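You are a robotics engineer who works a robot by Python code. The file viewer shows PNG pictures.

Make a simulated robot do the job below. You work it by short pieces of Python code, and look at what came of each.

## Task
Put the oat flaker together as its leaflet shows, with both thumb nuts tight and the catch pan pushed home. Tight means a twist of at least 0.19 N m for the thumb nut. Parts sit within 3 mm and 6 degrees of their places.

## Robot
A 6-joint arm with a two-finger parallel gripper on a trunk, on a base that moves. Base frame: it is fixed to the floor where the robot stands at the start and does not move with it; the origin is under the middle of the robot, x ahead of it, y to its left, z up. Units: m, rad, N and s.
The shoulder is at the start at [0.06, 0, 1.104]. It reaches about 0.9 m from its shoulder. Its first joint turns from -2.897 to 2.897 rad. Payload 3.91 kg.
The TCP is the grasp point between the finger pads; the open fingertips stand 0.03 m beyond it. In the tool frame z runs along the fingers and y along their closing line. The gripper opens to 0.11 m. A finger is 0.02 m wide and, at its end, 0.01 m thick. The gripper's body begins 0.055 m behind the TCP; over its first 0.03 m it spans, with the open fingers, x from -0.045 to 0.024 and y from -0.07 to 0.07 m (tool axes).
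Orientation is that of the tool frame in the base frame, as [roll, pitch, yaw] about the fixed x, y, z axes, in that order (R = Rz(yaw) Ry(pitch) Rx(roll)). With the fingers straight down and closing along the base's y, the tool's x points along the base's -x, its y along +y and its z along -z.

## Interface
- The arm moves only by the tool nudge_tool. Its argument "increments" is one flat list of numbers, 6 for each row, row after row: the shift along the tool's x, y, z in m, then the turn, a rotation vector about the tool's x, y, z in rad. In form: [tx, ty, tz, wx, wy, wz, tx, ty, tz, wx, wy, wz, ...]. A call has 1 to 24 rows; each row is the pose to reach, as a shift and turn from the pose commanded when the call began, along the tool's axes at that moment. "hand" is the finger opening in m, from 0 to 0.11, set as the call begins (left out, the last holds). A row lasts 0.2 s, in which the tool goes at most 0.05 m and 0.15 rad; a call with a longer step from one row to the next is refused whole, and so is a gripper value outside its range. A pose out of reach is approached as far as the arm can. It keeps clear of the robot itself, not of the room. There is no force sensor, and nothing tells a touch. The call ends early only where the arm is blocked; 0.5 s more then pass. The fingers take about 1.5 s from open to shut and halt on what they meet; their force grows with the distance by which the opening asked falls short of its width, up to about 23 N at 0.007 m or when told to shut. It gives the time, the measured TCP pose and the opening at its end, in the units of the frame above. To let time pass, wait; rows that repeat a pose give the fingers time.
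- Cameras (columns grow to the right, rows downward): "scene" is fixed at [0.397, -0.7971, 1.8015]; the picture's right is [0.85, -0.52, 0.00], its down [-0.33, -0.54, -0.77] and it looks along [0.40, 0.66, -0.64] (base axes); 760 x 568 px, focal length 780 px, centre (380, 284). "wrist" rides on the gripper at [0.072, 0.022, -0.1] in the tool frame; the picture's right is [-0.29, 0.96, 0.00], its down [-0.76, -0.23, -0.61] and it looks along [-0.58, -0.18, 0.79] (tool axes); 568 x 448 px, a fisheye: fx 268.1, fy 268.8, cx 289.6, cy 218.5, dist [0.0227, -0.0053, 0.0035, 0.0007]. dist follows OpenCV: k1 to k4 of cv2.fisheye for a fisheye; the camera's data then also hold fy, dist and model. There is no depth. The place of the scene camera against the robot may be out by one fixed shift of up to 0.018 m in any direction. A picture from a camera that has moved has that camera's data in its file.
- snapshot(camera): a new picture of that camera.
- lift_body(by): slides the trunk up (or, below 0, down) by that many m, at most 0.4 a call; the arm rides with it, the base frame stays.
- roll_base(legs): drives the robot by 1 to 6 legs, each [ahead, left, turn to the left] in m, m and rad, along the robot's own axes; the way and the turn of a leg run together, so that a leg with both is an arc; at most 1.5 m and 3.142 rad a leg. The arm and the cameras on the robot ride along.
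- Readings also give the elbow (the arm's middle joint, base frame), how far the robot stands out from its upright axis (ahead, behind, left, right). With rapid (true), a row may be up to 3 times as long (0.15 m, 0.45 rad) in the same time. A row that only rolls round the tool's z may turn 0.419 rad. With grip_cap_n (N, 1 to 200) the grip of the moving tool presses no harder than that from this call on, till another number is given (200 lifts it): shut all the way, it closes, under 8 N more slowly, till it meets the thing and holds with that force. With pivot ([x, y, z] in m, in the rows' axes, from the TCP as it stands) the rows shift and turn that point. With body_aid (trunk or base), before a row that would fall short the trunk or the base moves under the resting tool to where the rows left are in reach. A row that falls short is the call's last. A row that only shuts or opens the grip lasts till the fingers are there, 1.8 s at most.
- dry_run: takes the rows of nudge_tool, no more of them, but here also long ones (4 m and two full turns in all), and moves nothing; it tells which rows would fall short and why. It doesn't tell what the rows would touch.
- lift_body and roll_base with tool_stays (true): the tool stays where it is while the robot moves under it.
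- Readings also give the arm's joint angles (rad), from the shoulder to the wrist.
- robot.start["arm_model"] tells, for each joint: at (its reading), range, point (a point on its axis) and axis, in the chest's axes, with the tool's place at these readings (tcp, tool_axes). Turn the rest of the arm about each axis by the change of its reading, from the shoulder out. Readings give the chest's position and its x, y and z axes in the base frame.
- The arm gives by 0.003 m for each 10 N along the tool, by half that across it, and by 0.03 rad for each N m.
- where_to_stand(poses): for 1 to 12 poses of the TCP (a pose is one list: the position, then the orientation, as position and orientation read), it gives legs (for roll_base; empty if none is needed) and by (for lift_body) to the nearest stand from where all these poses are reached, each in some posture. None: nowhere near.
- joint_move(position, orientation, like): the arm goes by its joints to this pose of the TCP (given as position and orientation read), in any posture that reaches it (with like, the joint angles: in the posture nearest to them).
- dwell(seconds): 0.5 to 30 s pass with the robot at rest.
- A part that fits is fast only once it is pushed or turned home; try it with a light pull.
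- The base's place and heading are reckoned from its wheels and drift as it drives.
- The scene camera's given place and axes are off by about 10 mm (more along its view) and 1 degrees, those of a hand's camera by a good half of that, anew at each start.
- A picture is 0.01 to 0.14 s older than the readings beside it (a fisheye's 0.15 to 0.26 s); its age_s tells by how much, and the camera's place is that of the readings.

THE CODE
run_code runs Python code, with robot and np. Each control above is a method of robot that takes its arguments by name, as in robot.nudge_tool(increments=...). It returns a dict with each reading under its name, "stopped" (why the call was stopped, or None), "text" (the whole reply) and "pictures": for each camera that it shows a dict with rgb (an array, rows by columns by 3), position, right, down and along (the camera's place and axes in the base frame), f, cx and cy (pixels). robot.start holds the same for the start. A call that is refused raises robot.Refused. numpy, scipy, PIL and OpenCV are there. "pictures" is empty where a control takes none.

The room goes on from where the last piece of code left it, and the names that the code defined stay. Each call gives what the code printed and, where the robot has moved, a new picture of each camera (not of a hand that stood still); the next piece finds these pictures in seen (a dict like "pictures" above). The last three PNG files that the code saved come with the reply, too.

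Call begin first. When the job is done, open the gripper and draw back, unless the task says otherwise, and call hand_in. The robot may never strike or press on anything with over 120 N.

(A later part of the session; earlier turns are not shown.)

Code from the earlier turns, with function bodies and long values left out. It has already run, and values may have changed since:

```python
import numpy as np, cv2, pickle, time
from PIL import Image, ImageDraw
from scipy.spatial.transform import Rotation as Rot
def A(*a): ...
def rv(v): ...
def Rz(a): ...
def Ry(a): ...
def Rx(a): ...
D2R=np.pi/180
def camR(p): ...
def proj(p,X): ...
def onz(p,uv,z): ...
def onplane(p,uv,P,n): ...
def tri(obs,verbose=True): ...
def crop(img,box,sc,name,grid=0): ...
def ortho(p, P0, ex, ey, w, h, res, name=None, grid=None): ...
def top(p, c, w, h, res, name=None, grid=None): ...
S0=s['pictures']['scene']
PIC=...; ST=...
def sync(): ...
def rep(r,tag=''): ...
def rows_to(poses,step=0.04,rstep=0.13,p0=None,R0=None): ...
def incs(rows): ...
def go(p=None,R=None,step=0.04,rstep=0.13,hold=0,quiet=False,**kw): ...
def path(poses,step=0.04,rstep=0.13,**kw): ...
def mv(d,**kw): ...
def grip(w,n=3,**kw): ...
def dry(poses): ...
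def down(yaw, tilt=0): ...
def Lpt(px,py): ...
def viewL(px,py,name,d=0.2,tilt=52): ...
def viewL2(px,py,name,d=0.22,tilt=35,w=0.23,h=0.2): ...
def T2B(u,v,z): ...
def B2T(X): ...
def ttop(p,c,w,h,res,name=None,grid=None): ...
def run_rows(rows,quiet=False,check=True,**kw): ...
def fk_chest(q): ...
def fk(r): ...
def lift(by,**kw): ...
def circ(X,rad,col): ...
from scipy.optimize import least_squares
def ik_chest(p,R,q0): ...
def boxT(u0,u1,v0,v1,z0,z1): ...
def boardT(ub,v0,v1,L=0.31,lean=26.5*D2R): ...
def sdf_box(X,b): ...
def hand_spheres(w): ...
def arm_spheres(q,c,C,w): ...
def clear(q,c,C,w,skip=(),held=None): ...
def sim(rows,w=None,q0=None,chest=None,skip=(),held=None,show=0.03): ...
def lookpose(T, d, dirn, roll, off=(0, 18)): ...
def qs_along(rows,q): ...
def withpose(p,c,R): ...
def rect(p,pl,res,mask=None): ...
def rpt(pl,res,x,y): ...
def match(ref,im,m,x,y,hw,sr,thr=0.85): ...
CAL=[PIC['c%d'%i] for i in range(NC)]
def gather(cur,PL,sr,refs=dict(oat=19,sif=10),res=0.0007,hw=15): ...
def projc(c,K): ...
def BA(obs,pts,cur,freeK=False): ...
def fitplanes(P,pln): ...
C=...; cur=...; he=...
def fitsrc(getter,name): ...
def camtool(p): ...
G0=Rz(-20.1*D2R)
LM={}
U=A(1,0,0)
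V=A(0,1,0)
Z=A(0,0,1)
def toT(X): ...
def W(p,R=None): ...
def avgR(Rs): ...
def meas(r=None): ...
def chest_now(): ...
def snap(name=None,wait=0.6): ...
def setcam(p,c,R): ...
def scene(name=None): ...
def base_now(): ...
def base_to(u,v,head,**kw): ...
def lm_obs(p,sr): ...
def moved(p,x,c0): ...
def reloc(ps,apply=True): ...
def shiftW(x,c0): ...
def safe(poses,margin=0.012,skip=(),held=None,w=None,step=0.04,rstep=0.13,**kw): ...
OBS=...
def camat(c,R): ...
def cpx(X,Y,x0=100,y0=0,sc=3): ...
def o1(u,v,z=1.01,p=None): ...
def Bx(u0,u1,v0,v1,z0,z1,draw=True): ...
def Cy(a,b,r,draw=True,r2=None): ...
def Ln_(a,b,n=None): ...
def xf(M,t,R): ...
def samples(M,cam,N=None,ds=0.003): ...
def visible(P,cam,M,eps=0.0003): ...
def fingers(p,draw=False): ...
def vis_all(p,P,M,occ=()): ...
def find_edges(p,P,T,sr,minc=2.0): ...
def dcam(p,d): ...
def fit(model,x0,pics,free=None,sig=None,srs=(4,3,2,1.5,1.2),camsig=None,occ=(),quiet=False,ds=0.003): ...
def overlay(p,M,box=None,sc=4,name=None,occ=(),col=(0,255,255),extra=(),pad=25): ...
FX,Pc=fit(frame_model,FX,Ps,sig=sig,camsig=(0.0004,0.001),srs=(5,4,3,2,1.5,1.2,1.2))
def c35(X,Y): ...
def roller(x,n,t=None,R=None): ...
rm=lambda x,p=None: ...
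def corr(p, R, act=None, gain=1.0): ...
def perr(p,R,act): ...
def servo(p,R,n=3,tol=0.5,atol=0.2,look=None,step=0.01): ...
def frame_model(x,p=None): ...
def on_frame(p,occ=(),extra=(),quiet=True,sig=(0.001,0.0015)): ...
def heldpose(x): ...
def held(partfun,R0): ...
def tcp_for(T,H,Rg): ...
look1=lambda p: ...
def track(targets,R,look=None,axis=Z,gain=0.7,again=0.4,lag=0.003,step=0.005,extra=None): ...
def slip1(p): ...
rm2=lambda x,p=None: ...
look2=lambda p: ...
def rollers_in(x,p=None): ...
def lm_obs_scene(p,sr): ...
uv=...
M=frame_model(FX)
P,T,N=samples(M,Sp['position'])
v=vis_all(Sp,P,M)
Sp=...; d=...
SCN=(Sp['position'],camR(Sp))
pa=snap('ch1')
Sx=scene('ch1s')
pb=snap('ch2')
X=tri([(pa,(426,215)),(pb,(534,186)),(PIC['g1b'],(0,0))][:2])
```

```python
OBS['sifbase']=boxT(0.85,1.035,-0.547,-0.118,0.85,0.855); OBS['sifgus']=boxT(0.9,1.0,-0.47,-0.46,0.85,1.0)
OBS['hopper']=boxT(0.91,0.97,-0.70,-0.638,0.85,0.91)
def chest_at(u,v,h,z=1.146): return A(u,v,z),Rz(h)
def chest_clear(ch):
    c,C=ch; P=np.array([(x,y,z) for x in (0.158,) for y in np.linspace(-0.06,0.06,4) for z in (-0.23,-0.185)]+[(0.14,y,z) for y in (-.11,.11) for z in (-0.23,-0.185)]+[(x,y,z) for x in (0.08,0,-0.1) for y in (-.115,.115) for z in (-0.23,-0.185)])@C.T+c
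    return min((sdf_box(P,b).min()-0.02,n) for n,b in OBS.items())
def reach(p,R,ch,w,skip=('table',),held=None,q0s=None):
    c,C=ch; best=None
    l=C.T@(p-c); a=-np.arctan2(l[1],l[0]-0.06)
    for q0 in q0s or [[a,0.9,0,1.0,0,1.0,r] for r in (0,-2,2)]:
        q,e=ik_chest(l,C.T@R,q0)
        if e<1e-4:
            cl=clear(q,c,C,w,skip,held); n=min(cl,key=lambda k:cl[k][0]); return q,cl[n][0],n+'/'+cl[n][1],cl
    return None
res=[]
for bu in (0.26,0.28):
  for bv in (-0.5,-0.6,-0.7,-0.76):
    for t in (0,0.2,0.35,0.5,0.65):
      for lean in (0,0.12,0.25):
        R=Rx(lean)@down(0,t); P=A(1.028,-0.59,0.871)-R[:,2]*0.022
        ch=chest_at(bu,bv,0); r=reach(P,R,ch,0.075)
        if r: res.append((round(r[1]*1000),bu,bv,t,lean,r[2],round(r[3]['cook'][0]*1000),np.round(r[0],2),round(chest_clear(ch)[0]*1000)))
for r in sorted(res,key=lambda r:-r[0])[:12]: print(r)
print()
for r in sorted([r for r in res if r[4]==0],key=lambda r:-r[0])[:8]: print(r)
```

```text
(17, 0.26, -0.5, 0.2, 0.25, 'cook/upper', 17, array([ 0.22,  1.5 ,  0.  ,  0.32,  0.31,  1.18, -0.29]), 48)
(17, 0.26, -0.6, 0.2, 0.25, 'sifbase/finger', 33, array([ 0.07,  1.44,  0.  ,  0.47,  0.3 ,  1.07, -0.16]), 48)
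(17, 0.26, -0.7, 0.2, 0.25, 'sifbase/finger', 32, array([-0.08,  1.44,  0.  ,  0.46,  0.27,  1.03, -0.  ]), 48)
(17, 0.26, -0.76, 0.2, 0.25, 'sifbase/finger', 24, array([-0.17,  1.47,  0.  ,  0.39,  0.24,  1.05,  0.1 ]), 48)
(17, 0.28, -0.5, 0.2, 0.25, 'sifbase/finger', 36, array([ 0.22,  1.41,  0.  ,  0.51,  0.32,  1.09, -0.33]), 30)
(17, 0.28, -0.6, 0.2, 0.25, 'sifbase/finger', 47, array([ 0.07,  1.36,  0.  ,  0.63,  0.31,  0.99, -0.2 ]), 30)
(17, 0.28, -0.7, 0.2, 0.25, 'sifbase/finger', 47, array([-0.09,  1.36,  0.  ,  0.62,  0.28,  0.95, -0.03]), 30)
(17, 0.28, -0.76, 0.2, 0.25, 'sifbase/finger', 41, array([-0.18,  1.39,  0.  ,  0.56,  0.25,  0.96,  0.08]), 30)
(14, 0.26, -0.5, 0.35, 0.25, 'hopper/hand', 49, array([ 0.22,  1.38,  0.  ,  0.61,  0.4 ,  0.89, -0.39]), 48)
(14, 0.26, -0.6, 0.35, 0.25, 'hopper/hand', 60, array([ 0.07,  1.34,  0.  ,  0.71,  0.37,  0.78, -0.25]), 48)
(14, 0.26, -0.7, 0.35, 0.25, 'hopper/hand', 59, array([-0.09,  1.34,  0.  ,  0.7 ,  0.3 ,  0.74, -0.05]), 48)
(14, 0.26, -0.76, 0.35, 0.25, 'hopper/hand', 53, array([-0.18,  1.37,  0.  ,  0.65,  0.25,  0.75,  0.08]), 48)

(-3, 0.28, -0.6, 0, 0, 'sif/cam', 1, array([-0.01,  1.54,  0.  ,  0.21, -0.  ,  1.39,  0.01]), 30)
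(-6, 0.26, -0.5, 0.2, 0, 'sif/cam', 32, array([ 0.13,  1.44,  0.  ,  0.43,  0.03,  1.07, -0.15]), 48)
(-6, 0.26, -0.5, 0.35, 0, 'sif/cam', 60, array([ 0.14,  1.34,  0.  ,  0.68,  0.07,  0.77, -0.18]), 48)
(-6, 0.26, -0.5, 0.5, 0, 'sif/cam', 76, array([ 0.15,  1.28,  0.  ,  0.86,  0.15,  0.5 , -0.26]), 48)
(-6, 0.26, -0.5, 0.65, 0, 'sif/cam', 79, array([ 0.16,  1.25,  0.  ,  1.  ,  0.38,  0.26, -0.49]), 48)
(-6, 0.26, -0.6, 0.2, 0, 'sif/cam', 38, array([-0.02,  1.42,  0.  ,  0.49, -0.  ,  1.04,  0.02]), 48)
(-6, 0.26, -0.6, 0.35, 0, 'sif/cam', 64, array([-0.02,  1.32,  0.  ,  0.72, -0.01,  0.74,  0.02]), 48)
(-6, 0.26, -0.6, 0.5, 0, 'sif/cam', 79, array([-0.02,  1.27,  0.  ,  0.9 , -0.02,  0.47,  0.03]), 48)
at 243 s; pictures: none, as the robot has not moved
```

```python
def side(t,lean,yaw=np.pi/2): return Rx(lean)@Ry(-t)@down(yaw)
for bu,bv in [(0.275,-0.5),(0.275,-0.55),(0.285,-0.55),(0.285,-0.6)]:
    ch=chest_at(bu,bv,0); print(bu,bv,chest_clear(ch))
    for t,lean in [(0.1,0.15),(0.15,0.15),(0.2,0.15),(0.2,0.25),(0.25,0.2)]:
        R=side(t,lean); P=A(1.028,-0.592,0.871)-R[:,2]*0.024; r=reach(P,R,ch,0.03)
        print('  cap2',t,lean,r and ({k:round(v[0]*1000) for k,v in r[3].items() if v[0]<0.04},np.round(r[0],2)))
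    for nm,P,R,w in [('cap1',A(0.865,-0.6375,0.895),side(0,0),0.03),('mountR',A(0.611,-0.32,1.015),down(0),0.03),('mountL',A(0.611,-0.248,1.015),down(0),0.03),('hop',A(0.94,-0.668,0.915),down(0),0.08)]:
        r=reach(P,R,ch,w,skip=('table','hopper','frame')); print('  ',nm,r and ({k:round(v[0]*1000) for k,v in r[3].items() if v[0]<0.04},np.round(r[0],2)))
```

```text
0.275 -0.5 (np.float64(0.034516660498395316), 'cook')
  cap2 0.1 0.15 ({'wall': -9, 'sif': 32, 'cook': 12, 'sifbase': 35, 'hopper': 34}, array([ 0.19,  1.5 ,  0.  ,  0.29,  0.17,  1.28, -1.79]))
  cap2 0.15 0.15 ({'wall': -4, 'sif': 31, 'cook': 27, 'sifbase': 35, 'hopper': 31}, array([ 0.19,  1.45,  0.  ,  0.42,  0.19,  1.16, -1.81]))
  cap2 0.2 0.15 ({'wall': 1, 'sif': 31, 'cook': 39, 'sifbase': 34, 'hopper': 28}, array([ 0.19,  1.4 ,  0.  ,  0.51,  0.21,  1.06, -1.83]))
  cap2 0.2 0.25 ({'wall': 1, 'cook': 32, 'sifbase': 34, 'hopper': 22}, array([ 0.22,  1.43,  0.  ,  0.47,  0.32,  1.11, -1.89]))
  cap2 0.25 0.2 ({'wall': 7, 'sif': 36, 'sifbase': 34, 'hopper': 22}, array([ 0.21,  1.38,  0.  ,  0.58,  0.29,  0.99, -1.89]))
   cap1 ({'rack': 21}, array([ 0.25,  1.1 ,  0.  ,  1.18, -0.  ,  0.87, -1.82]))
   mountR ({'cook': 35}, array([-0.58,  0.43,  0.  ,  1.97, -0.  ,  0.74,  0.58]))
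   mountL ({}, array([-0.74,  0.52,  0.  ,  1.83, -0.  ,  0.79,  0.74]))
   hop ({}, array([ 0.27,  1.25,  0.  ,  0.76, -0.  ,  1.13, -0.27]))
0.275 -0.55 (np.float64(0.034516660498395316), 'cook')
  cap2 0.1 0.15 ({'wall': -9, 'sif': 32, 'cook': 23, 'sifbase': 35, 'hopper': 34}, array([ 0.11,  1.46,  0.  ,  0.38,  0.17,  1.22, -1.73]))
  cap2 0.15 0.15 ({'wall': -4, 'sif': 31, 'cook': 36, 'sifbase': 35, 'hopper': 31}, array([ 0.11,  1.42,  0.  ,  0.49,  0.18,  1.11, -1.74]))
  cap2 0.2 0.15 ({'wall': 1, 'sif': 31, 'sifbase': 34, 'hopper': 28}, array([ 0.12,  1.38,  0.  ,  0.58,  0.2 ,  1.01, -1.76]))
  cap2 0.2 0.25 ({'wall': 1, 'sifbase': 34, 'hopper': 22}, array([ 0.15,  1.39,  0.  ,  0.55,  0.32,  1.05, -1.83]))
  cap2 0.25 0.2 ({'wall': 7, 'sif': 36, 'sifbase': 34, 'hopper': 22}, array([ 0.13,  1.35,  0.  ,  0.65,  0.28,  0.94, -1.82]))
   cap1 ({'rack': 21}, array([ 0.16,  1.08,  0.  ,  1.22, -0.  ,  0.84, -1.73]))
   mountR ({'cook': 35}, array([-0.7 ,  0.49,  0.  ,  1.87, -0.  ,  0.77,  0.7 ]))
   mountL ({}, array([-0.83,  0.59,  0.  ,  1.71, -0.  ,  0.85,  0.83]))
   hop ({}, array([ 0.19,  1.22,  0.  ,  0.83, -0.  ,  1.1 , -0.19]))
0.285 -0.55 (np.float64(0.02585640646055103), 'cook')
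  cap2 0.1 0.15 ({'wall': -9, 'sif': 32, 'cook': 32, 'sifbase': 35, 'hopper': 34}, array([ 0.11,  1.42,  0.  ,  0.47,  0.17,  1.17, -1.74]))
  cap2 0.15 0.15 ({'wall': -4, 'sif': 31, 'sifbase': 35, 'hopper': 31}, array([ 0.12,  1.38,  0.  ,  0.57,  0.19,  1.07, -1.76]))
  cap2 0.2 0.15 ({'wall': 1, 'sif': 31, 'sifbase': 34, 'hopper': 28}, array([ 0.12,  1.34,  0.  ,  0.65,  0.21,  0.97, -1.77]))
  cap2 0.2 0.25 ({'wall': 1, 'sifbase': 34, 'hopper': 22}, array([ 0.15,  1.36,  0.  ,  0.63,  0.32,  1.01, -1.85]))
  cap2 0.25 0.2 ({'wall': 7, 'sif': 36, 'sifbase': 34, 'hopper': 22}, array([ 0.14,  1.32,  0.  ,  0.71,  0.29,  0.9 , -1.84]))
   cap1 ({'rack': 21}, array([ 0.17,  1.06,  0.  ,  1.27, -0.  ,  0.82, -1.74]))
   mountR ({'cook': 35}, array([-0.71,  0.48,  0.  ,  1.9 , -0.  ,  0.76,  0.71]))
   mountL ({}, array([-0.85,  0.58,  0.  ,  1.73, -0.  ,  0.84,  0.85]))
   hop ({}, array([ 0.2 ,  1.19,  0.  ,  0.88, -0.  ,  1.07, -0.2 ]))
0.285 -0.6 (np.float64(0.02585640646055103), 'cook')
  cap2 0.1 0.15 ({'wall': -9, 'sif': 32, 'cook': 35, 'sifbase': 35, 'hopper': 34}, array([ 0.04,  1.4 ,  0.  ,  0.51,  0.17,  1.14, -1.67]))
  cap2 0.15 0.15 ({'wall': -4, 'sif': 31, 'sifbase': 35, 'hopper': 31}, array([ 0.04,  1.36,  0.  ,  0.6 ,  0.18,  1.04, -1.68]))
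  cap2 0.2 0.15 ({'wall': 1, 'sif': 31, 'sifbase': 34, 'hopper': 28}, array([ 0.04,  1.33,  0.  ,  0.68,  0.19,  0.95, -1.69]))
  cap2 0.2 0.25 ({'wall': 1, 'sifbase': 34, 'hopper': 22}, array([ 0.07,  1.34,  0.  ,  0.67,  0.32,  0.97, -1.78]))
  cap2 0.25 0.2 ({'wall': 7, 'sif': 36, 'sifbase': 34, 'hopper': 22}, array([ 0.06,  1.31,  0.  ,  0.75,  0.27,  0.87, -1.76]))
   cap1 ({'rack': 21}, array([ 0.07,  1.05,  0.  ,  1.29, -0.  ,  0.8 , -1.64]))
   mountR ({'cook': 35}, array([-0.81,  0.55,  0.  ,  1.78, -0.  ,  0.81,  0.81]))
   mountL ({}, array([-0.92,  0.65,  0.  ,  1.59, -0.  ,  0.9 ,  0.92]))
   hop ({}, array([ 0.11,  1.17,  0.  ,  0.93, -0.  ,  1.04, -0.11]))
at 243 s; pictures: none, as the robot has not moved
```

```python
safe([(A(0.52,-0.05,1.12),down(2.6)),(A(0.55,-0.1,1.22),down(1.3)),(A(0.58,-0.115,1.25),down(0,0.1))])
r=lift(0.006)
r=base_to(0.21,-0.55,0)
safe([(A(0.68,-0.42,1.25),down(0,0.1))])
p=snap('l1'); reloc([p]); print(base_now())
r=base_to(0.272,-0.55,0)
p=snap('l2'); reloc([p]); print(base_now(),chest_clear(chest_now()))
```

```text
ik err 0.0000 max dq 0.13 q [ 0.02  0.06  0.    1.58  0.    1.4  -0.01] {}
 t 249.1 p [ 0.579  -0.1111  1.2498] err mm [-1.   3.9 -0.2] deg [-0.1  0.3 -0.1] w 0.11 q [ 0.    0.06  0.    1.58 -0.    1.41  0.01] 
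chest [0.2037, -0.0484, 1.1461] [-0.588, 0.002] None
base [ 0.2037 -0.5502 -0.0008] tcp [ 0.6095 -0.5509  1.2564] None t 252.8
ik err 0.0000 max dq 0.08 q [-0.32  0.31  0.    1.32 -0.03  1.42  0.32] {}
 t 254.7 p [ 0.6814 -0.4218  1.2516] err mm [ 1.4 -1.8  1.6] deg [ 0.  -0.  -0.3] w 0.11 q [-0.31  0.3   0.    1.32 -0.03  1.42  0.32] 
reloc mm [1.4021 0.3864] deg 0.04157019199305888 n [60] med px 0.15474958079181533
[ 0.2052 -0.5501 -0.0001]
base [ 0.2682 -0.5513  0.0009] tcp [ 0.7491 -0.4205  1.25  ] None t 256.6
reloc mm [ 0.8907 -0.5615] deg -0.03032253101005672 n [60] med px 0.08124264959739946
[ 0.2691 -0.5517  0.0004] (np.float64(0.035635354973612574), 'cook')
at 257 s; pictures: scene, wrist
```

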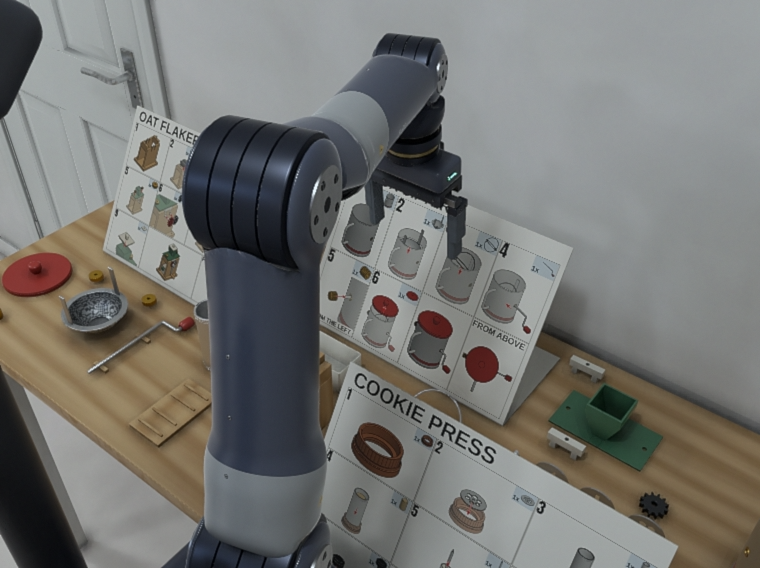

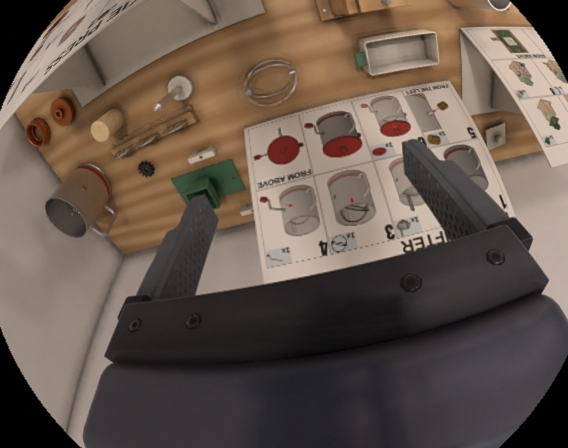

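```python
safe([(A(0.8,-0.68,1.22),down(0,0.1))]); snap('h0')
safe([(A(0.88,-0.68,1.2),down(0,0.15)),(A(0.90,-0.68,1.06),down(0,0.1))]); snap('h1')
safe([(A(0.90,-0.70,1.08),side(0.1,0,0.8)),(A(0.92,-0.67,1.02),side(0.15,0.1))]); snap('h2')
top(PIC['h1'],(0.93,-0.7,0.86),0.34,0.32,0.0003,'a.png',0.02)
crop(PIC['h2'],(60,0,500,290),2.8,'b.png',20)
crop(PIC['h0'],(120,0,460,250),3.5,'c.png',20)
```

```text
ik err 0.0000 max dq 0.09 q [ 0.29  0.46  0.    1.21  0.03  1.38 -0.29] {}
 t 259.2 p [ 0.8016 -0.6803  1.2213] err mm [ 1.6 -0.3  1.3] deg [ 0.1  0.  -0.2] w 0.11 q [ 0.28  0.46  0.    1.2   0.03  1.38 -0.29] 
ik err 0.0000 max dq 0.09 q [ 0.23  0.86  0.    1.07  0.03  1.12 -0.24] {}
 t 262.2 p [ 0.9006 -0.6804  1.0594] err mm [ 0.6 -0.4 -0.6] deg [-0.1 -0.2  0.3] w 0.11 q [ 0.23  0.86  0.    1.07  0.03  1.12 -0.25] 
ik err 0.0000 max dq 0.14 q [ 0.25  0.94  0.    1.04  0.15  1.04 -1.88] {}
 t 265.8 p [ 0.9211 -0.6702  1.0201] err mm [ 1.1 -0.2  0.1] deg [ 0.2 -0.2  0.3] w 0.11 q [ 0.25  0.94  0.    1.04  0.16  1.04 -1.89]
at 266 s; pictures: scene, wrist, a.png, b.png, c.png
```

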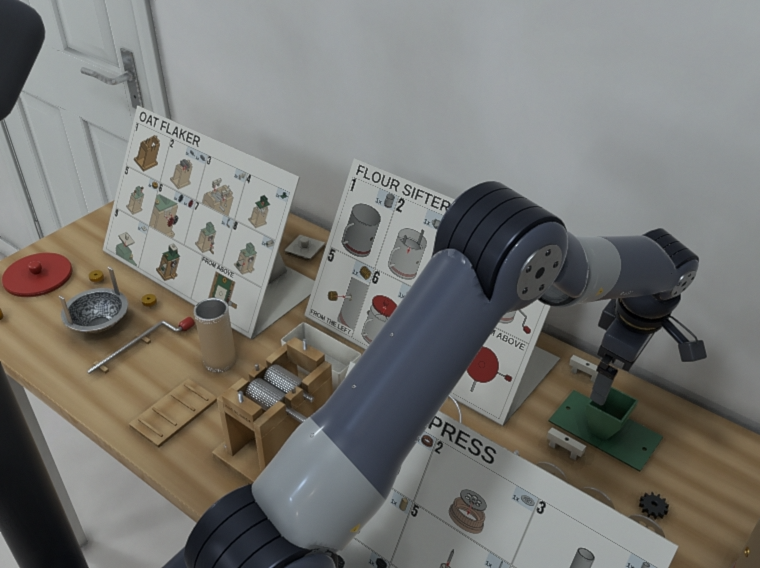

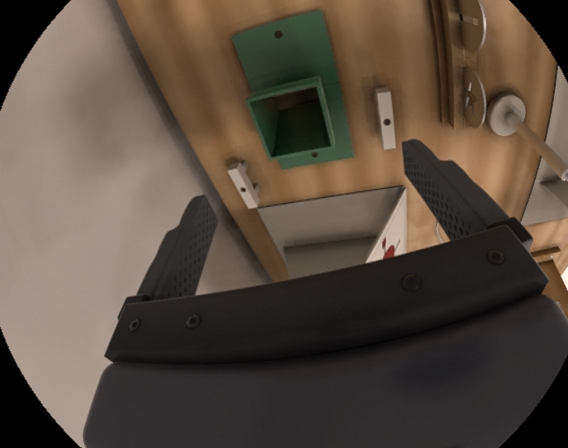

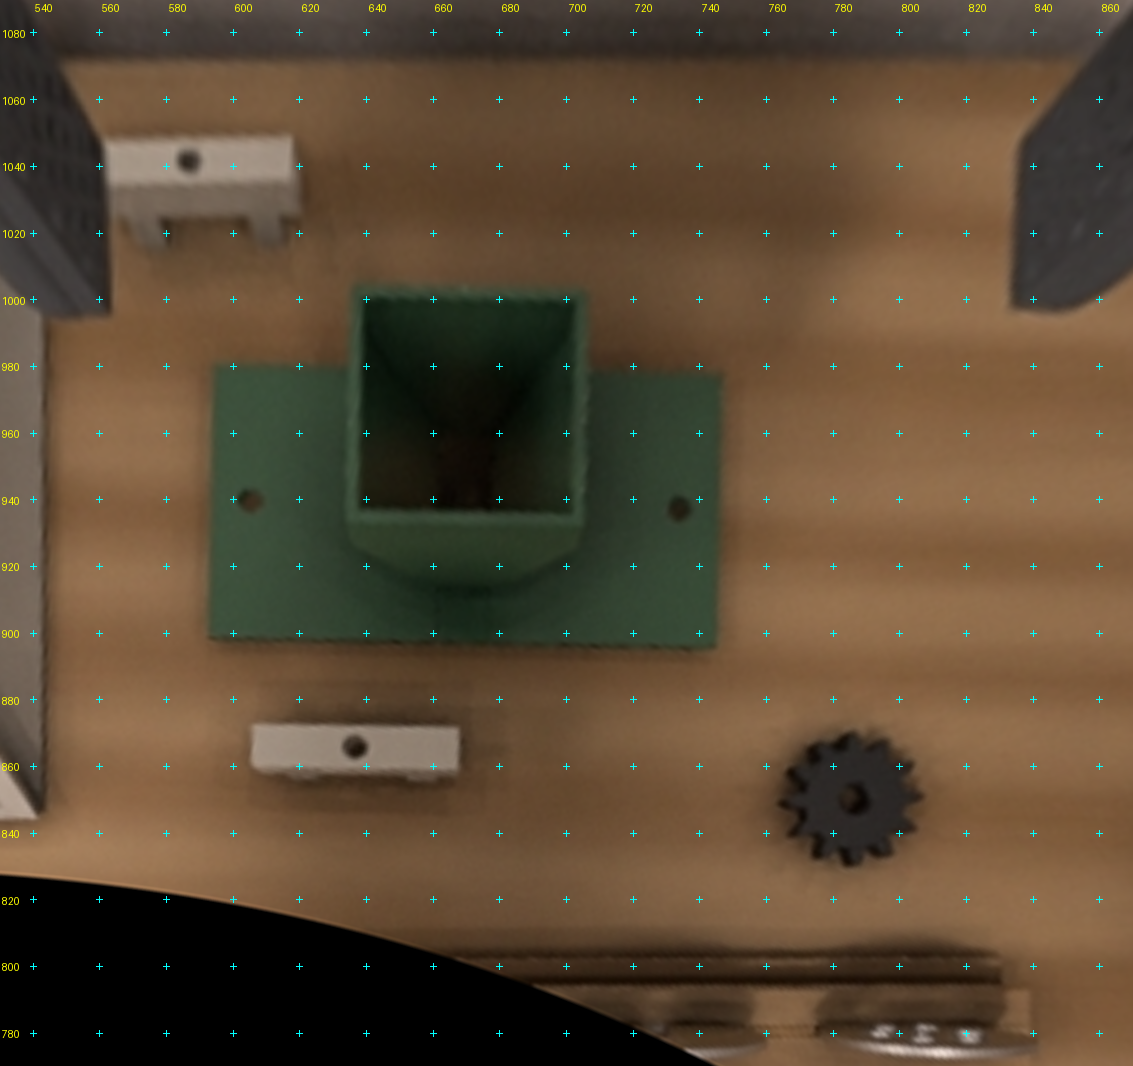

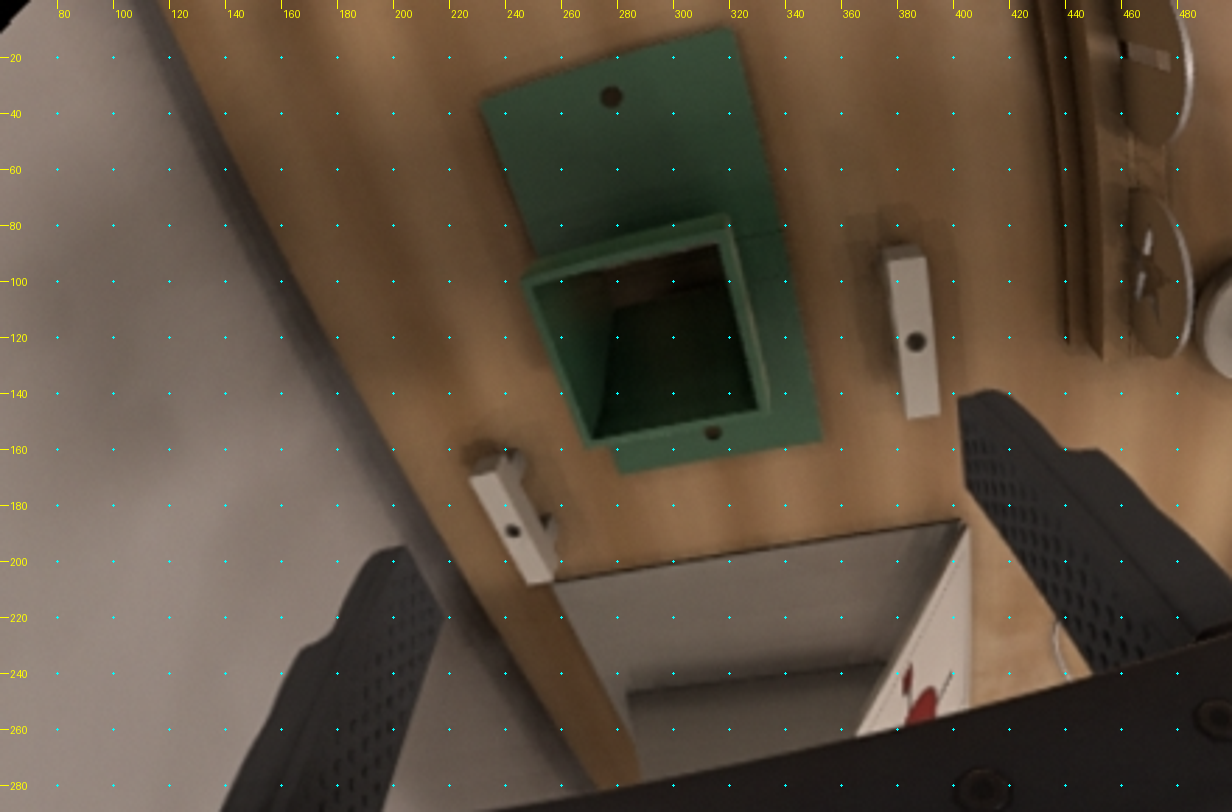

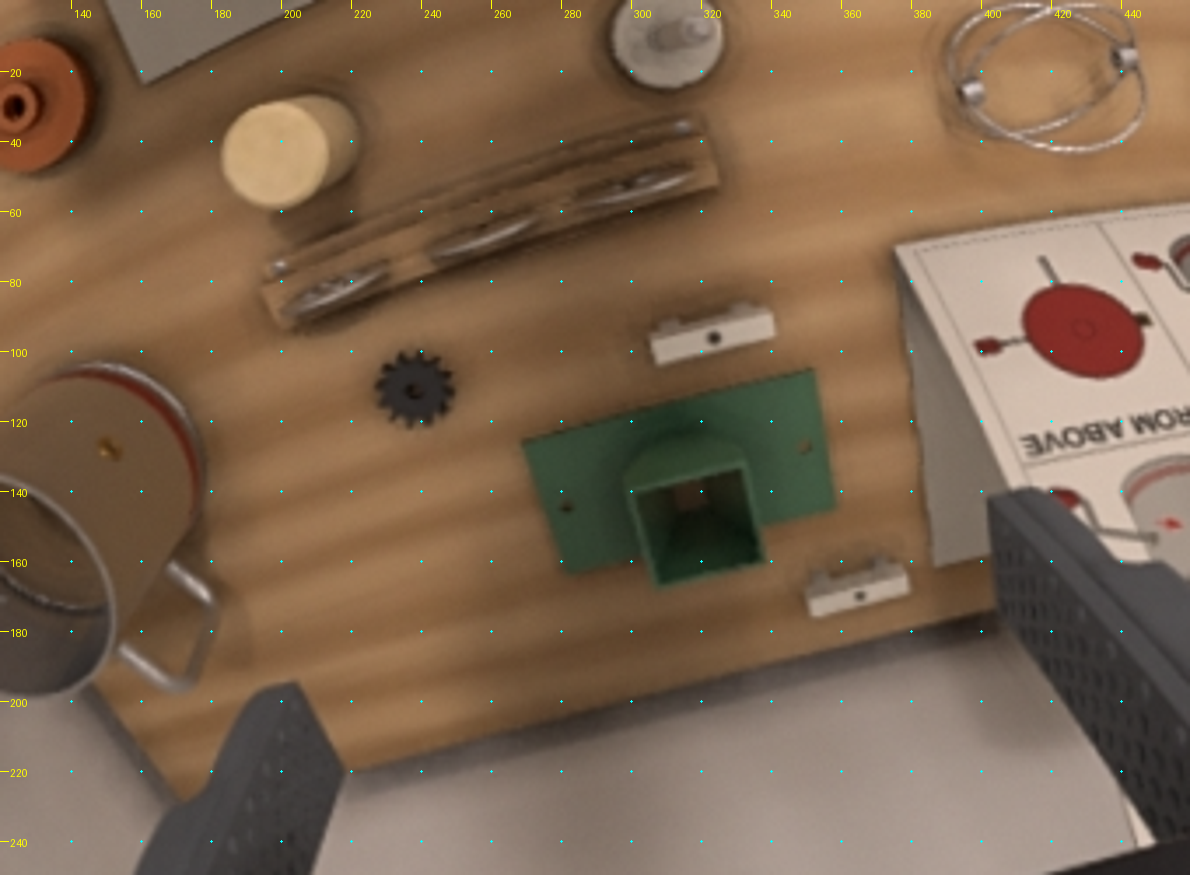

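```python
h0,h1,h2=PIC['h0'],PIC['h1'],PIC['h2']
ZT=0.8515
def cap(x):
    # origin: centre of the top face; long axis along local x
    M=[Bx(-x['cl'],x['cl'],-x['cw'],x['cw'],-x['ch'],0),Cy((0,0,-0.0002),(0,0,0),x['hr'],'top')]
    for s in(-1,1): M.append(Bx(s*0.018-x['lw'],s*0.018+x['lw'],-x['lv'],x['lv'],-x['ct'],-x['ch']))
    return M
CX=dict(cl=0.028,cw=0.006,ch=0.014,hr=0.0032,lw=0.0047,lv=0.006,ct=0.029,z=0.8805,u1=0.8635,v1=-0.6395,a1=np.pi/2-0.01,u2=1.0255,v2=-0.5925,a2=np.pi/2)
X=tri([(h2,cpx(916,342,60,0,2.8)),(h0,cpx(713,338,120,0,3.5)),o1(0.866,-0.6365,0.86,h1)]); CX.update(u1=X[0],v1=X[1],z=X[2])
X=tri([(h2,cpx(513,531,60,0,2.8)),(h0,cpx(860,596,120,0,3.5)),o1(1.0417,-0.5868,0.86,h1)]); CX.update(u2=X[0],v2=X[1])
cm=lambda x,p=None: xf(cap(x),A(x['u1'],x['v1'],x['z']),Rz(x['a1']))+xf(cap(x),A(x['u2'],x['v2'],x['z']),Rz(x['a2']))
sig={k:0.0015 for k in CX}; sig.update(a1=.03,a2=.03)
CX,Pc=fit(cm,CX,[h0,h1,h2,Sp],sig=sig,camsig=(0.0004,0.001),srs=(2,1.5,1.2,1,1),ds=0.002)
overlay(Pc[1],cm(CX),name='a.png'); overlay(Pc[2],cm(CX),name='b.png')
s6=withpose(PIC['s6'],*(lambda c,R:(G0@(c+R@he[:3]),G0@R@rv(he[3:])))(PIC['s6']['position'],Rot.from_matrix(camR(PIC['s6'])).as_matrix()))
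ims=[ortho(p,(1.09,-1.05,0.95),-V,Z,0.3,0.4,0.0008,None,0.05) for p in (PIC['l2'],s6,h1)]
Image.fromarray(np.hstack(ims)).save('c.png')
```

```text
tri [ 0.8623 -0.6389  0.8781] [[-0.3, 0.1], [0.4, 0.3], [-0.7, -0.7]]
tri [ 1.0284 -0.591   0.8756] [[-0.3, 0.3], [-0.1, 0.4], [0.1, -0.9]]
fit n 1281 med px 0.16 cl=0.0288(0.0001) cw=0.0061(0.0000) ch=0.0138(0.0002) hr=0.0030(0.0001) lw=0.0047(0.0001) lv=0.0060(0.0001) ct=0.0269(0.0004) z=0.8791(0.0004) u1=0.8624(0.0003) v1=-0.6390(0.0003) a1=1.5540(0.0026) u2=1.0264(0.0004) v2=-0.5924(0.0003) a2=1.5904(0.0037)
  cams mm/deg [[0.18, 0.03, 0.13, 0.01, -0.05, -0.11], [-0.34, -0.2, -0.12, -0.02, 0.04, -0.02], [0.29, 0.48, -0.14, 0.05, -0.04, 0.09], [-0.01, -0.21, 0.06, -0.06, -0.05, -0.02]]
at 266 s; pictures: a.png, b.png, c.png
```

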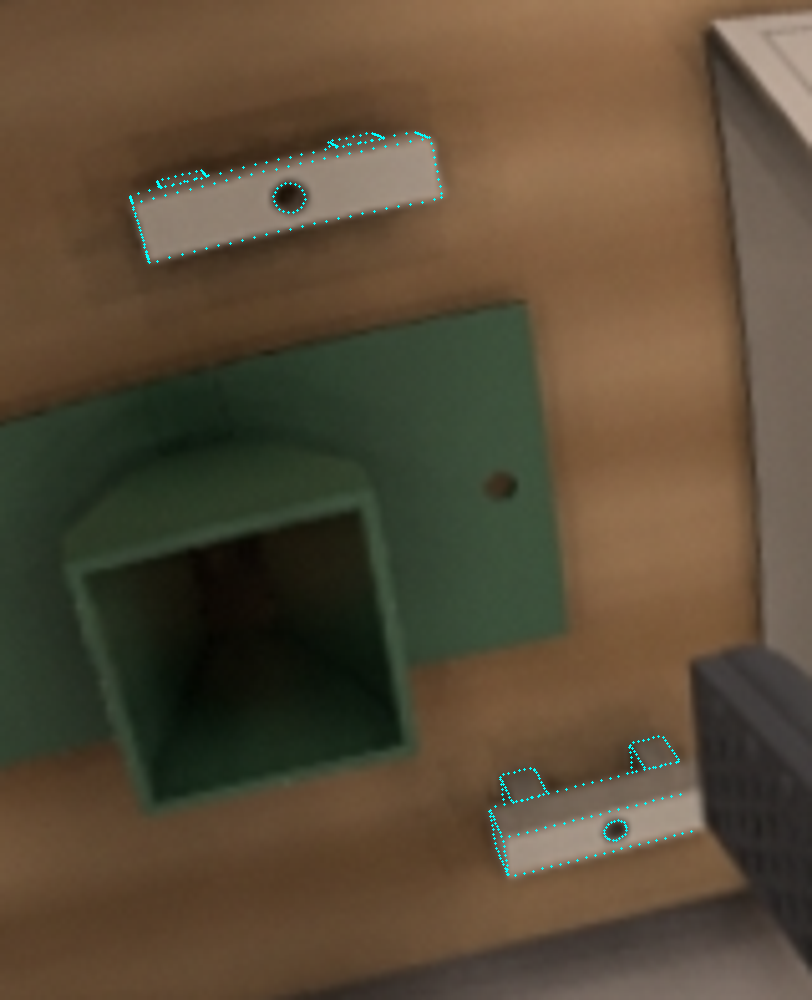

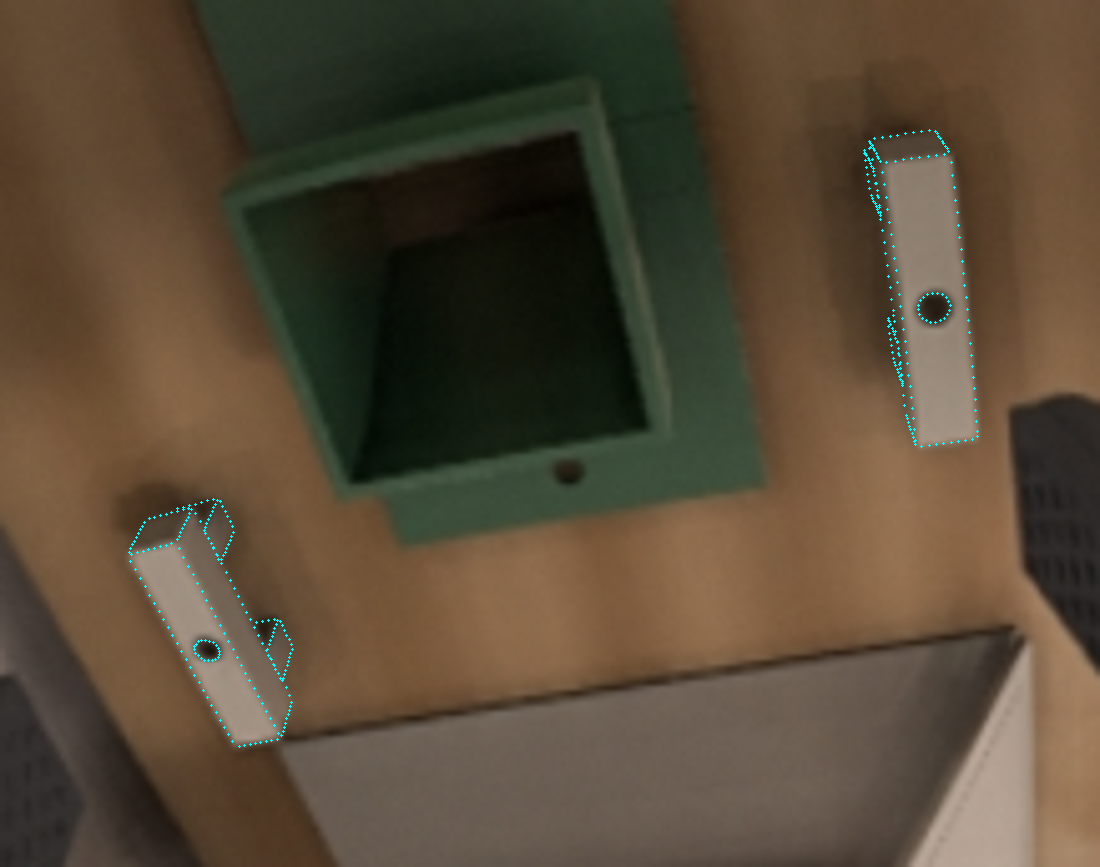

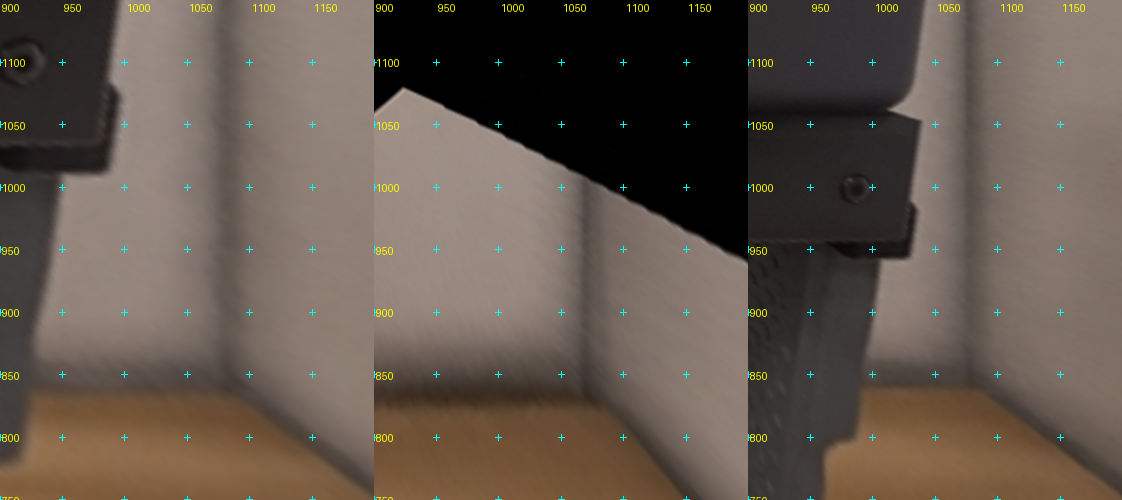

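```python
cc=[withpose(CAL[k],G0@C[k],G0@R_) for k,R_ in [(k,camR(cur[k])) for k in (10,18)]] if False else [withpose(CAL[k],G0@cur[k]['position'],G0@camR(cur[k])) for k in (10,12)]
ims=[ortho(p,(1.09,0.62,0.98),-V,Z,0.5,0.4,0.0011,None,0.05) for p in [Sp]+cc]
Image.fromarray(np.hstack(ims)).save('c.png'); print([p['position'] for p in [Sp]+cc])
```

```text
[array([ 0.0898, -0.877 ,  1.8071]), array([ 0.6658, -0.002 ,  1.2436]), array([0.7359, 0.0736, 1.2928])]
at 266 s; pictures: c.png
```

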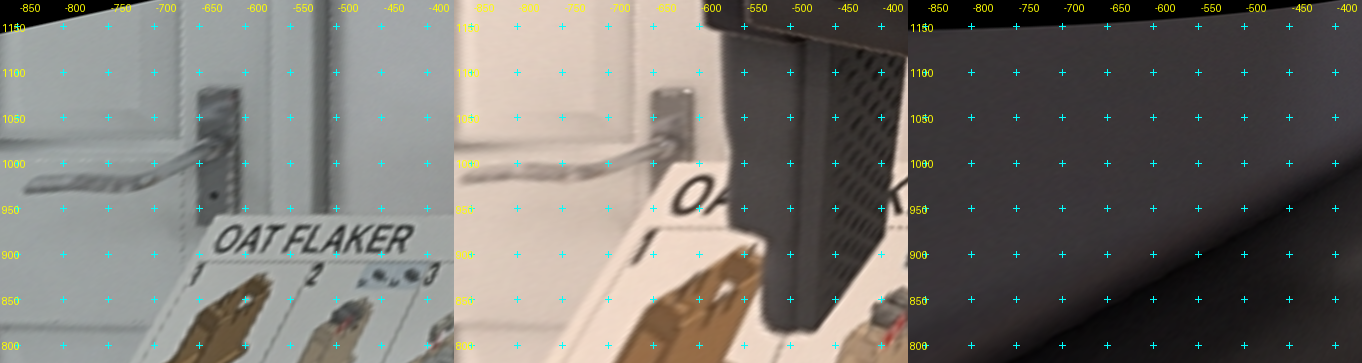

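```python
OBS['wall']=boxT(1.088,1.3,-2,2,0,2.5)
def hopper(x):
    # origin: centre of the plate's top; long axis along local x
    M=[Bx(-x['pl'],x['pl'],-x['pw'],x['pw'],-x['pt'],0)]
    for s in(-1,1): M.append(Cy((s*x['hs'],0,-0.0002),(s*x['hs'],0,0),x['hr'],'top'))
    a,b,h=x['fa'],x['fb'],x['fh']
    M.append(Bx(-a,a,-b,b,h-x['fs'],h,False)); M.append(Bx(-a*0.7,a*0.7,-b*0.85,b*0.85,0.0,h,False))
    for d in (0,x['ft']):
        c=[(-a+d,-b+d,h),(a-d,-b+d,h),(a-d,b-d,h),(-a+d,b-d,h)]
        M+=[Ln_(c[i],c[(i+1)%4]) for i in range(4)]
    return M
X1=tri([(h2,cpx(611,97,60,0,2.8)),(h0,cpx(567,508,120,0,3.5)),o1(0.9372,-0.734,0.86,h1)])
X2=tri([(h2,cpx(712,433,60,0,2.8)),(h0,cpx(805,447,120,0,3.5)),o1(0.9395,-0.6052,0.86,h1)])
X3=tri([(h2,cpx(522,281,60,0,2.8)),(h0,cpx(655,590,120,0,3.5)),o1(1.0025,-0.707,0.86,h1)])
X4=tri([(h2,cpx(770,412,60,0,2.8)),(h0,cpx(746,463,120,0,3.5)),o1(0.934,-0.634,0.86,h1)])
c=(X1+X2)/2
HX=dict(u=c[0],v=c[1],z=c[2],a=np.arctan2(*(X2-X1)[[1,0]]),pl=0.0775,pw=0.042,pt=0.003,hs=0.0653,hr=0.0035,fa=abs(X3[1]-X4[1])/2,fb=abs(X3[0]-X4[0])/2,fh=(X3[2]+X4[2])/2-c[2],fs=0.01,ft=0.003)
hpm=lambda x,p=None: xf(hopper(x),A(x['u'],x['v'],x['z']),Rz(x['a']))
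sig={k:0.0015 for k in HX if k!='fs'}; sig.update(a=.02)
HX,Pc=fit(hpm,HX,[h0,h1,h2,Sp],sig=sig,camsig=(0.0004,0.001),srs=(2,1.5,1.2,1,1),ds=0.002)
overlay(Pc[1],hpm(HX),name='a.png'); overlay(Pc[3],hpm(HX),name='b.png')
print('plunger top',tri([(h2,(565,174)),(h0,cpx(697,30,120,0,3.5))]))
```

```text
tri [ 0.9385 -0.7351  0.8565] [[-0.3, 0.8], [-0.2, -0.2], [-0.2, 0.0]]
tri [ 0.9418 -0.6035  0.8524] [[-0.2, 0.0], [0.0, 0.3], [-0.1, -0.6]]
tri [ 0.967  -0.6989  0.9154] [[-0.5, 0.8], [-0.4, 0.1], [0.2, -0.7]]
tri [ 0.9125 -0.6406  0.9131] [[-1.0, 1.3], [-0.2, -0.3], [-0.8, -0.5]]
fit n 1329 med px 0.25 u=0.9401(0.0003) v=-0.6695(0.0003) z=0.8538(0.0005) a=1.5488(0.0011) pl=0.0780(0.0001) pw=0.0423(0.0001) pt=0.0028(0.0003) hs=0.0654(0.0002) hr=0.0035(0.0001) fa=0.0289(0.0001) fb=0.0282(0.0001) fh=0.0604(0.0002) ft=0.0029(0.0001)
  cams mm/deg [[0.28, -0.07, 0.04, 0.01, -0.04, -0.03], [0.03, -0.08, -0.27, 0.01, 0.04, -0.01], [-0.29, 0.34, 0.25, 0.04, -0.02, 0.05], [-0.01, -0.17, 0.02, -0.01, -0.02, -0.05]]
tri [ 0.7217 -0.6214  0.9625] [[0.5, -0.8], [0.7, 0.2]]
plunger top [ 0.7217 -0.6214  0.9625]
at 266 s; pictures: a.png, b.png
```

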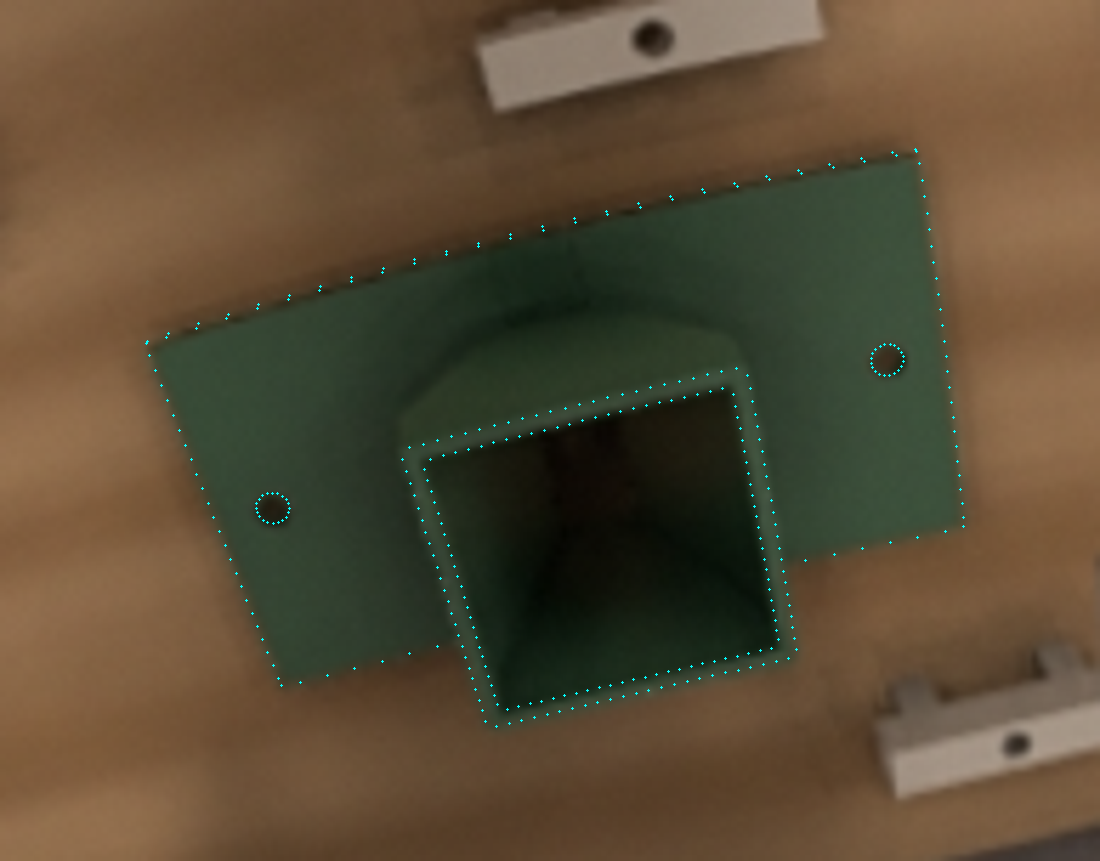

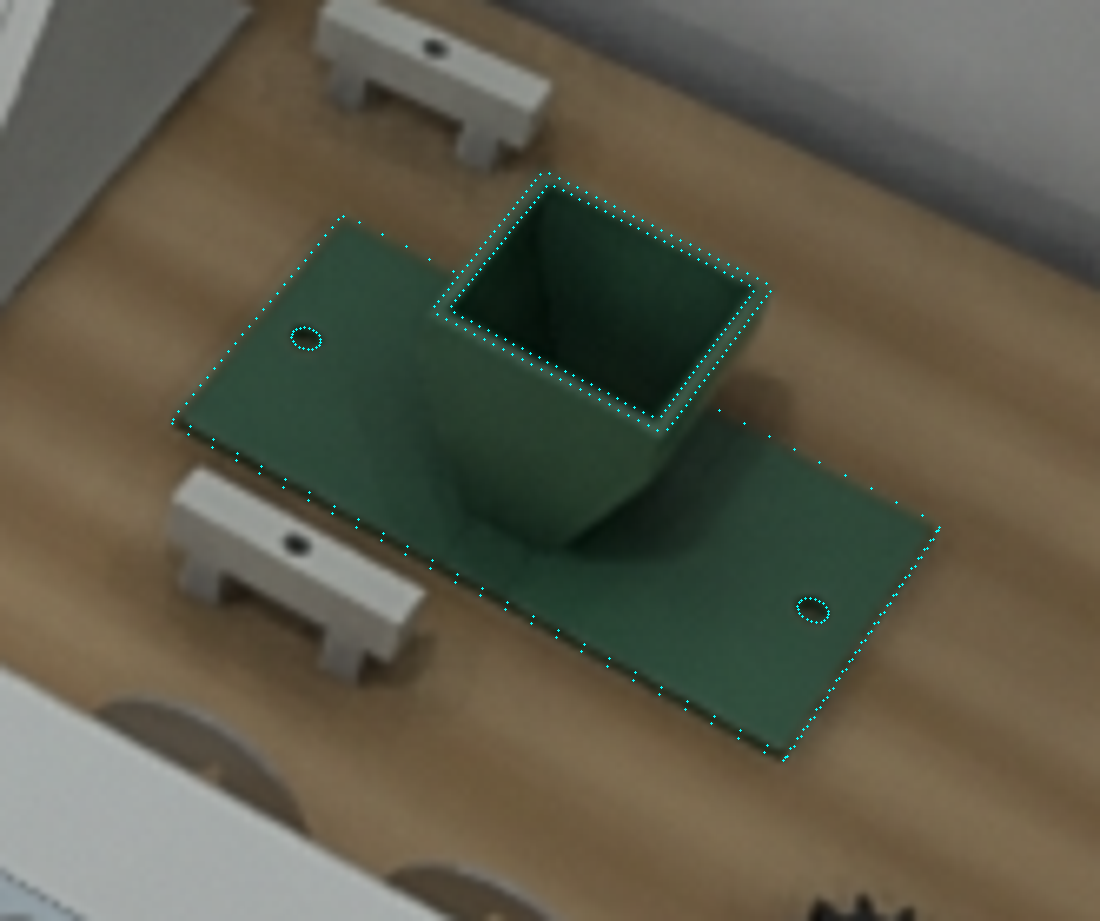

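```python
FY=0.0007
Rg=down(CX['a1'])
G=A(CX['u1'],CX['v1'],CX['z'])-Rg@A(0,FY,0.019)
safe([(A(0.89,-0.65,1.02),Rg),(G+Z*0.05,Rg)],hand=0.032)
ST.pic=snap()
cm1=lambda x,p=None: xf(cap(x),A(x['u1'],x['v1'],x['z']),Rz(x['a1']))
ok=track([G+Z*h for h in (0.03,0.02)],Rg,step=0.008)
x,_=fit(cm1,CX,[ST.pic],sig=dict(u1=.001,v1=.001,a1=0.01,z=0.0005),srs=(2,1.5,1),ds=0.002)
overlay(ST.pic,cm1(x),name='c.png',pad=60)
```

```text
ik err 0.0000 max dq 0.11 q [ 0.17  0.97  0.    1.24  0.    0.93 -1.72] {'hopper': (22, 'finger', 3), 'rack': (29, 'finger', 3)}
 t 267.6 p [ 0.8655 -0.6399  0.9499] err mm [ 2.3 -1.   1.8] deg [-0.1  0.1  0.2] w 0.0321 q [ 0.17  0.97  0.    1.23 -0.    0.94 -1.72] 
  at [ 0.8631 -0.639   0.9281] err [ 0.61  0.56 -0.85] [-0.12  0.05  0.2 ] w 0.0321 
  at [ 0.8631 -0.639   0.9181] err [-0.6   0.09 -0.66] [ 0.19 -0.24 -0.24] w 0.0321 
fit n 162 med px 0.26 u1=0.8619(0.0001) v1=-0.6392(0.0002) a1=1.5544(0.0022) z=0.8788(0.0003)
at 271 s; pictures: scene, wrist, c.png
```

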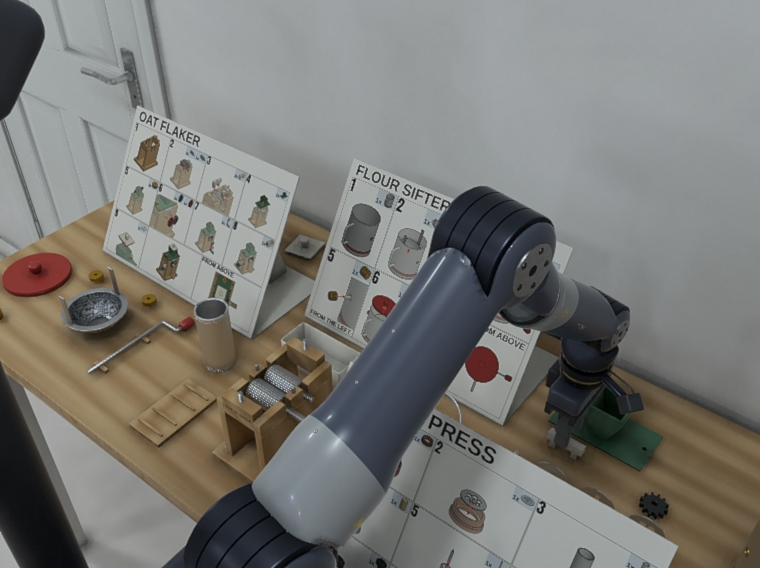

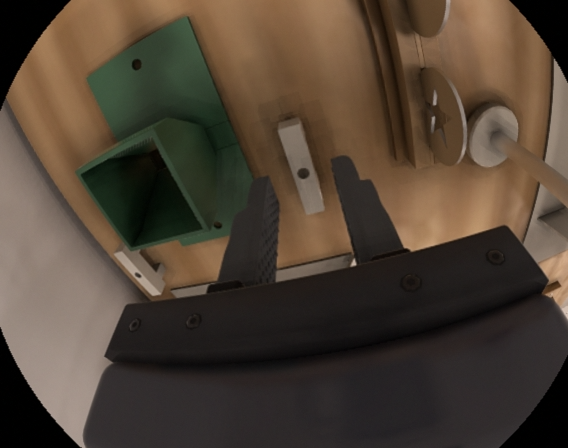

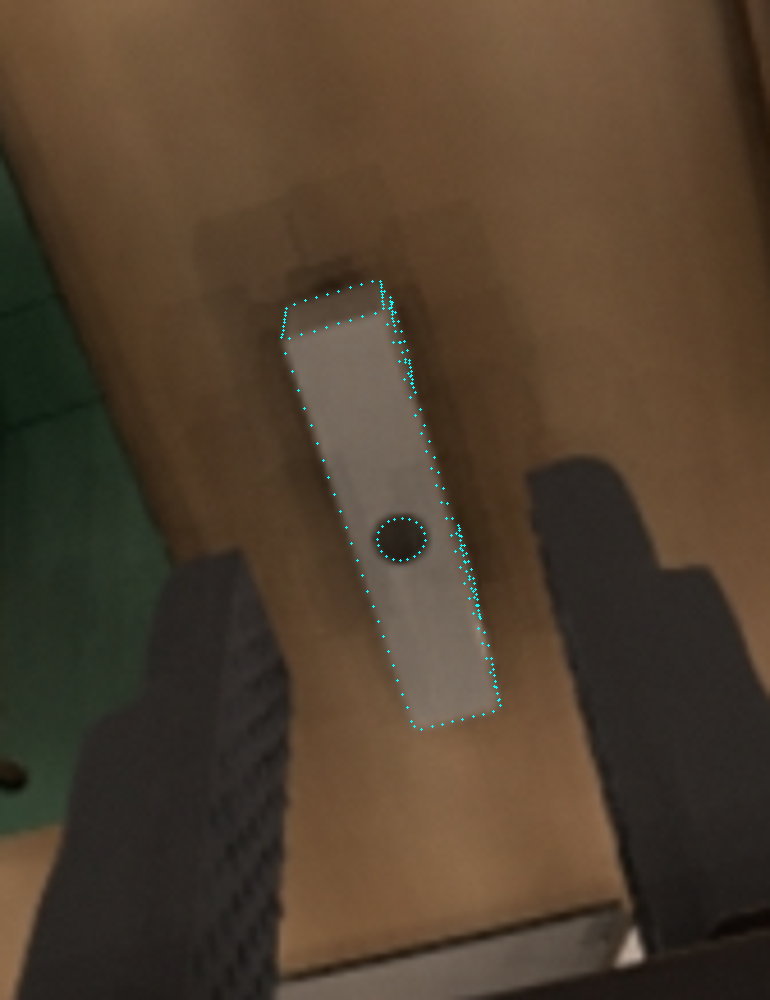

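```python
G[0]-=0.0003
ok=track([G+Z*h for h in (0.009,0.0)],Rg,step=0.006)
grip(0.0,n=5); pa=snap(); print(pa['w'])
mv([0,0,0.05],step=0.012)
pic=snap('k1'); print(pic['w'])
RC=down(0).T
hmc=held(lambda x: cap(CX),RC)
HC=dict(x=0,y=FY,z=0.0185,rx=0,ry=0,rz=0)
HC,_=fit(hmc,HC,[pic],sig=dict(x=.001,y=.001,z=.001,rx=0.005,ry=.01,rz=.01),srs=(2,1.5,1,0.8),ds=0.0015)
overlay(pic,hmc(HC,pic),name='a.png')
```

```text
at [ 0.8628 -0.639   0.9071] err [-0.92 -0.13  0.16] [ 0.2  -0.22 -0.28] w 0.0321 
  at [ 0.8628 -0.639   0.8981] err [-0.    0.77  0.32] [ 0.15 -0.19  0.2 ] w 0.0321 
 t 275.4 p [ 0.8636 -0.6382  0.899 ] err mm [0.8 1.1 1.5] deg [ 0.1 -0.2  0.2] w 0.0107 q [ 0.17  1.06  0.    1.23  0.    0.84 -1.73] 
0.0107
 t 277.4 p [ 0.8634 -0.6394  0.9482] err mm [ 0.7 -0.2  0.8] deg [ 0.1 -0.2  0.2] w 0.0107 q [ 0.17  0.97  0.    1.24  0.    0.93 -1.73] 
0.0107
fit n 117 med px 0.35 x=0.0005(0.0002) y=0.0008(0.0001) z=0.0188(0.0004) rx=0.0005(0.0037) ry=0.0066(0.0077) rz=-0.0016(0.0035)
at 278 s; pictures: scene, wrist, a.png
```

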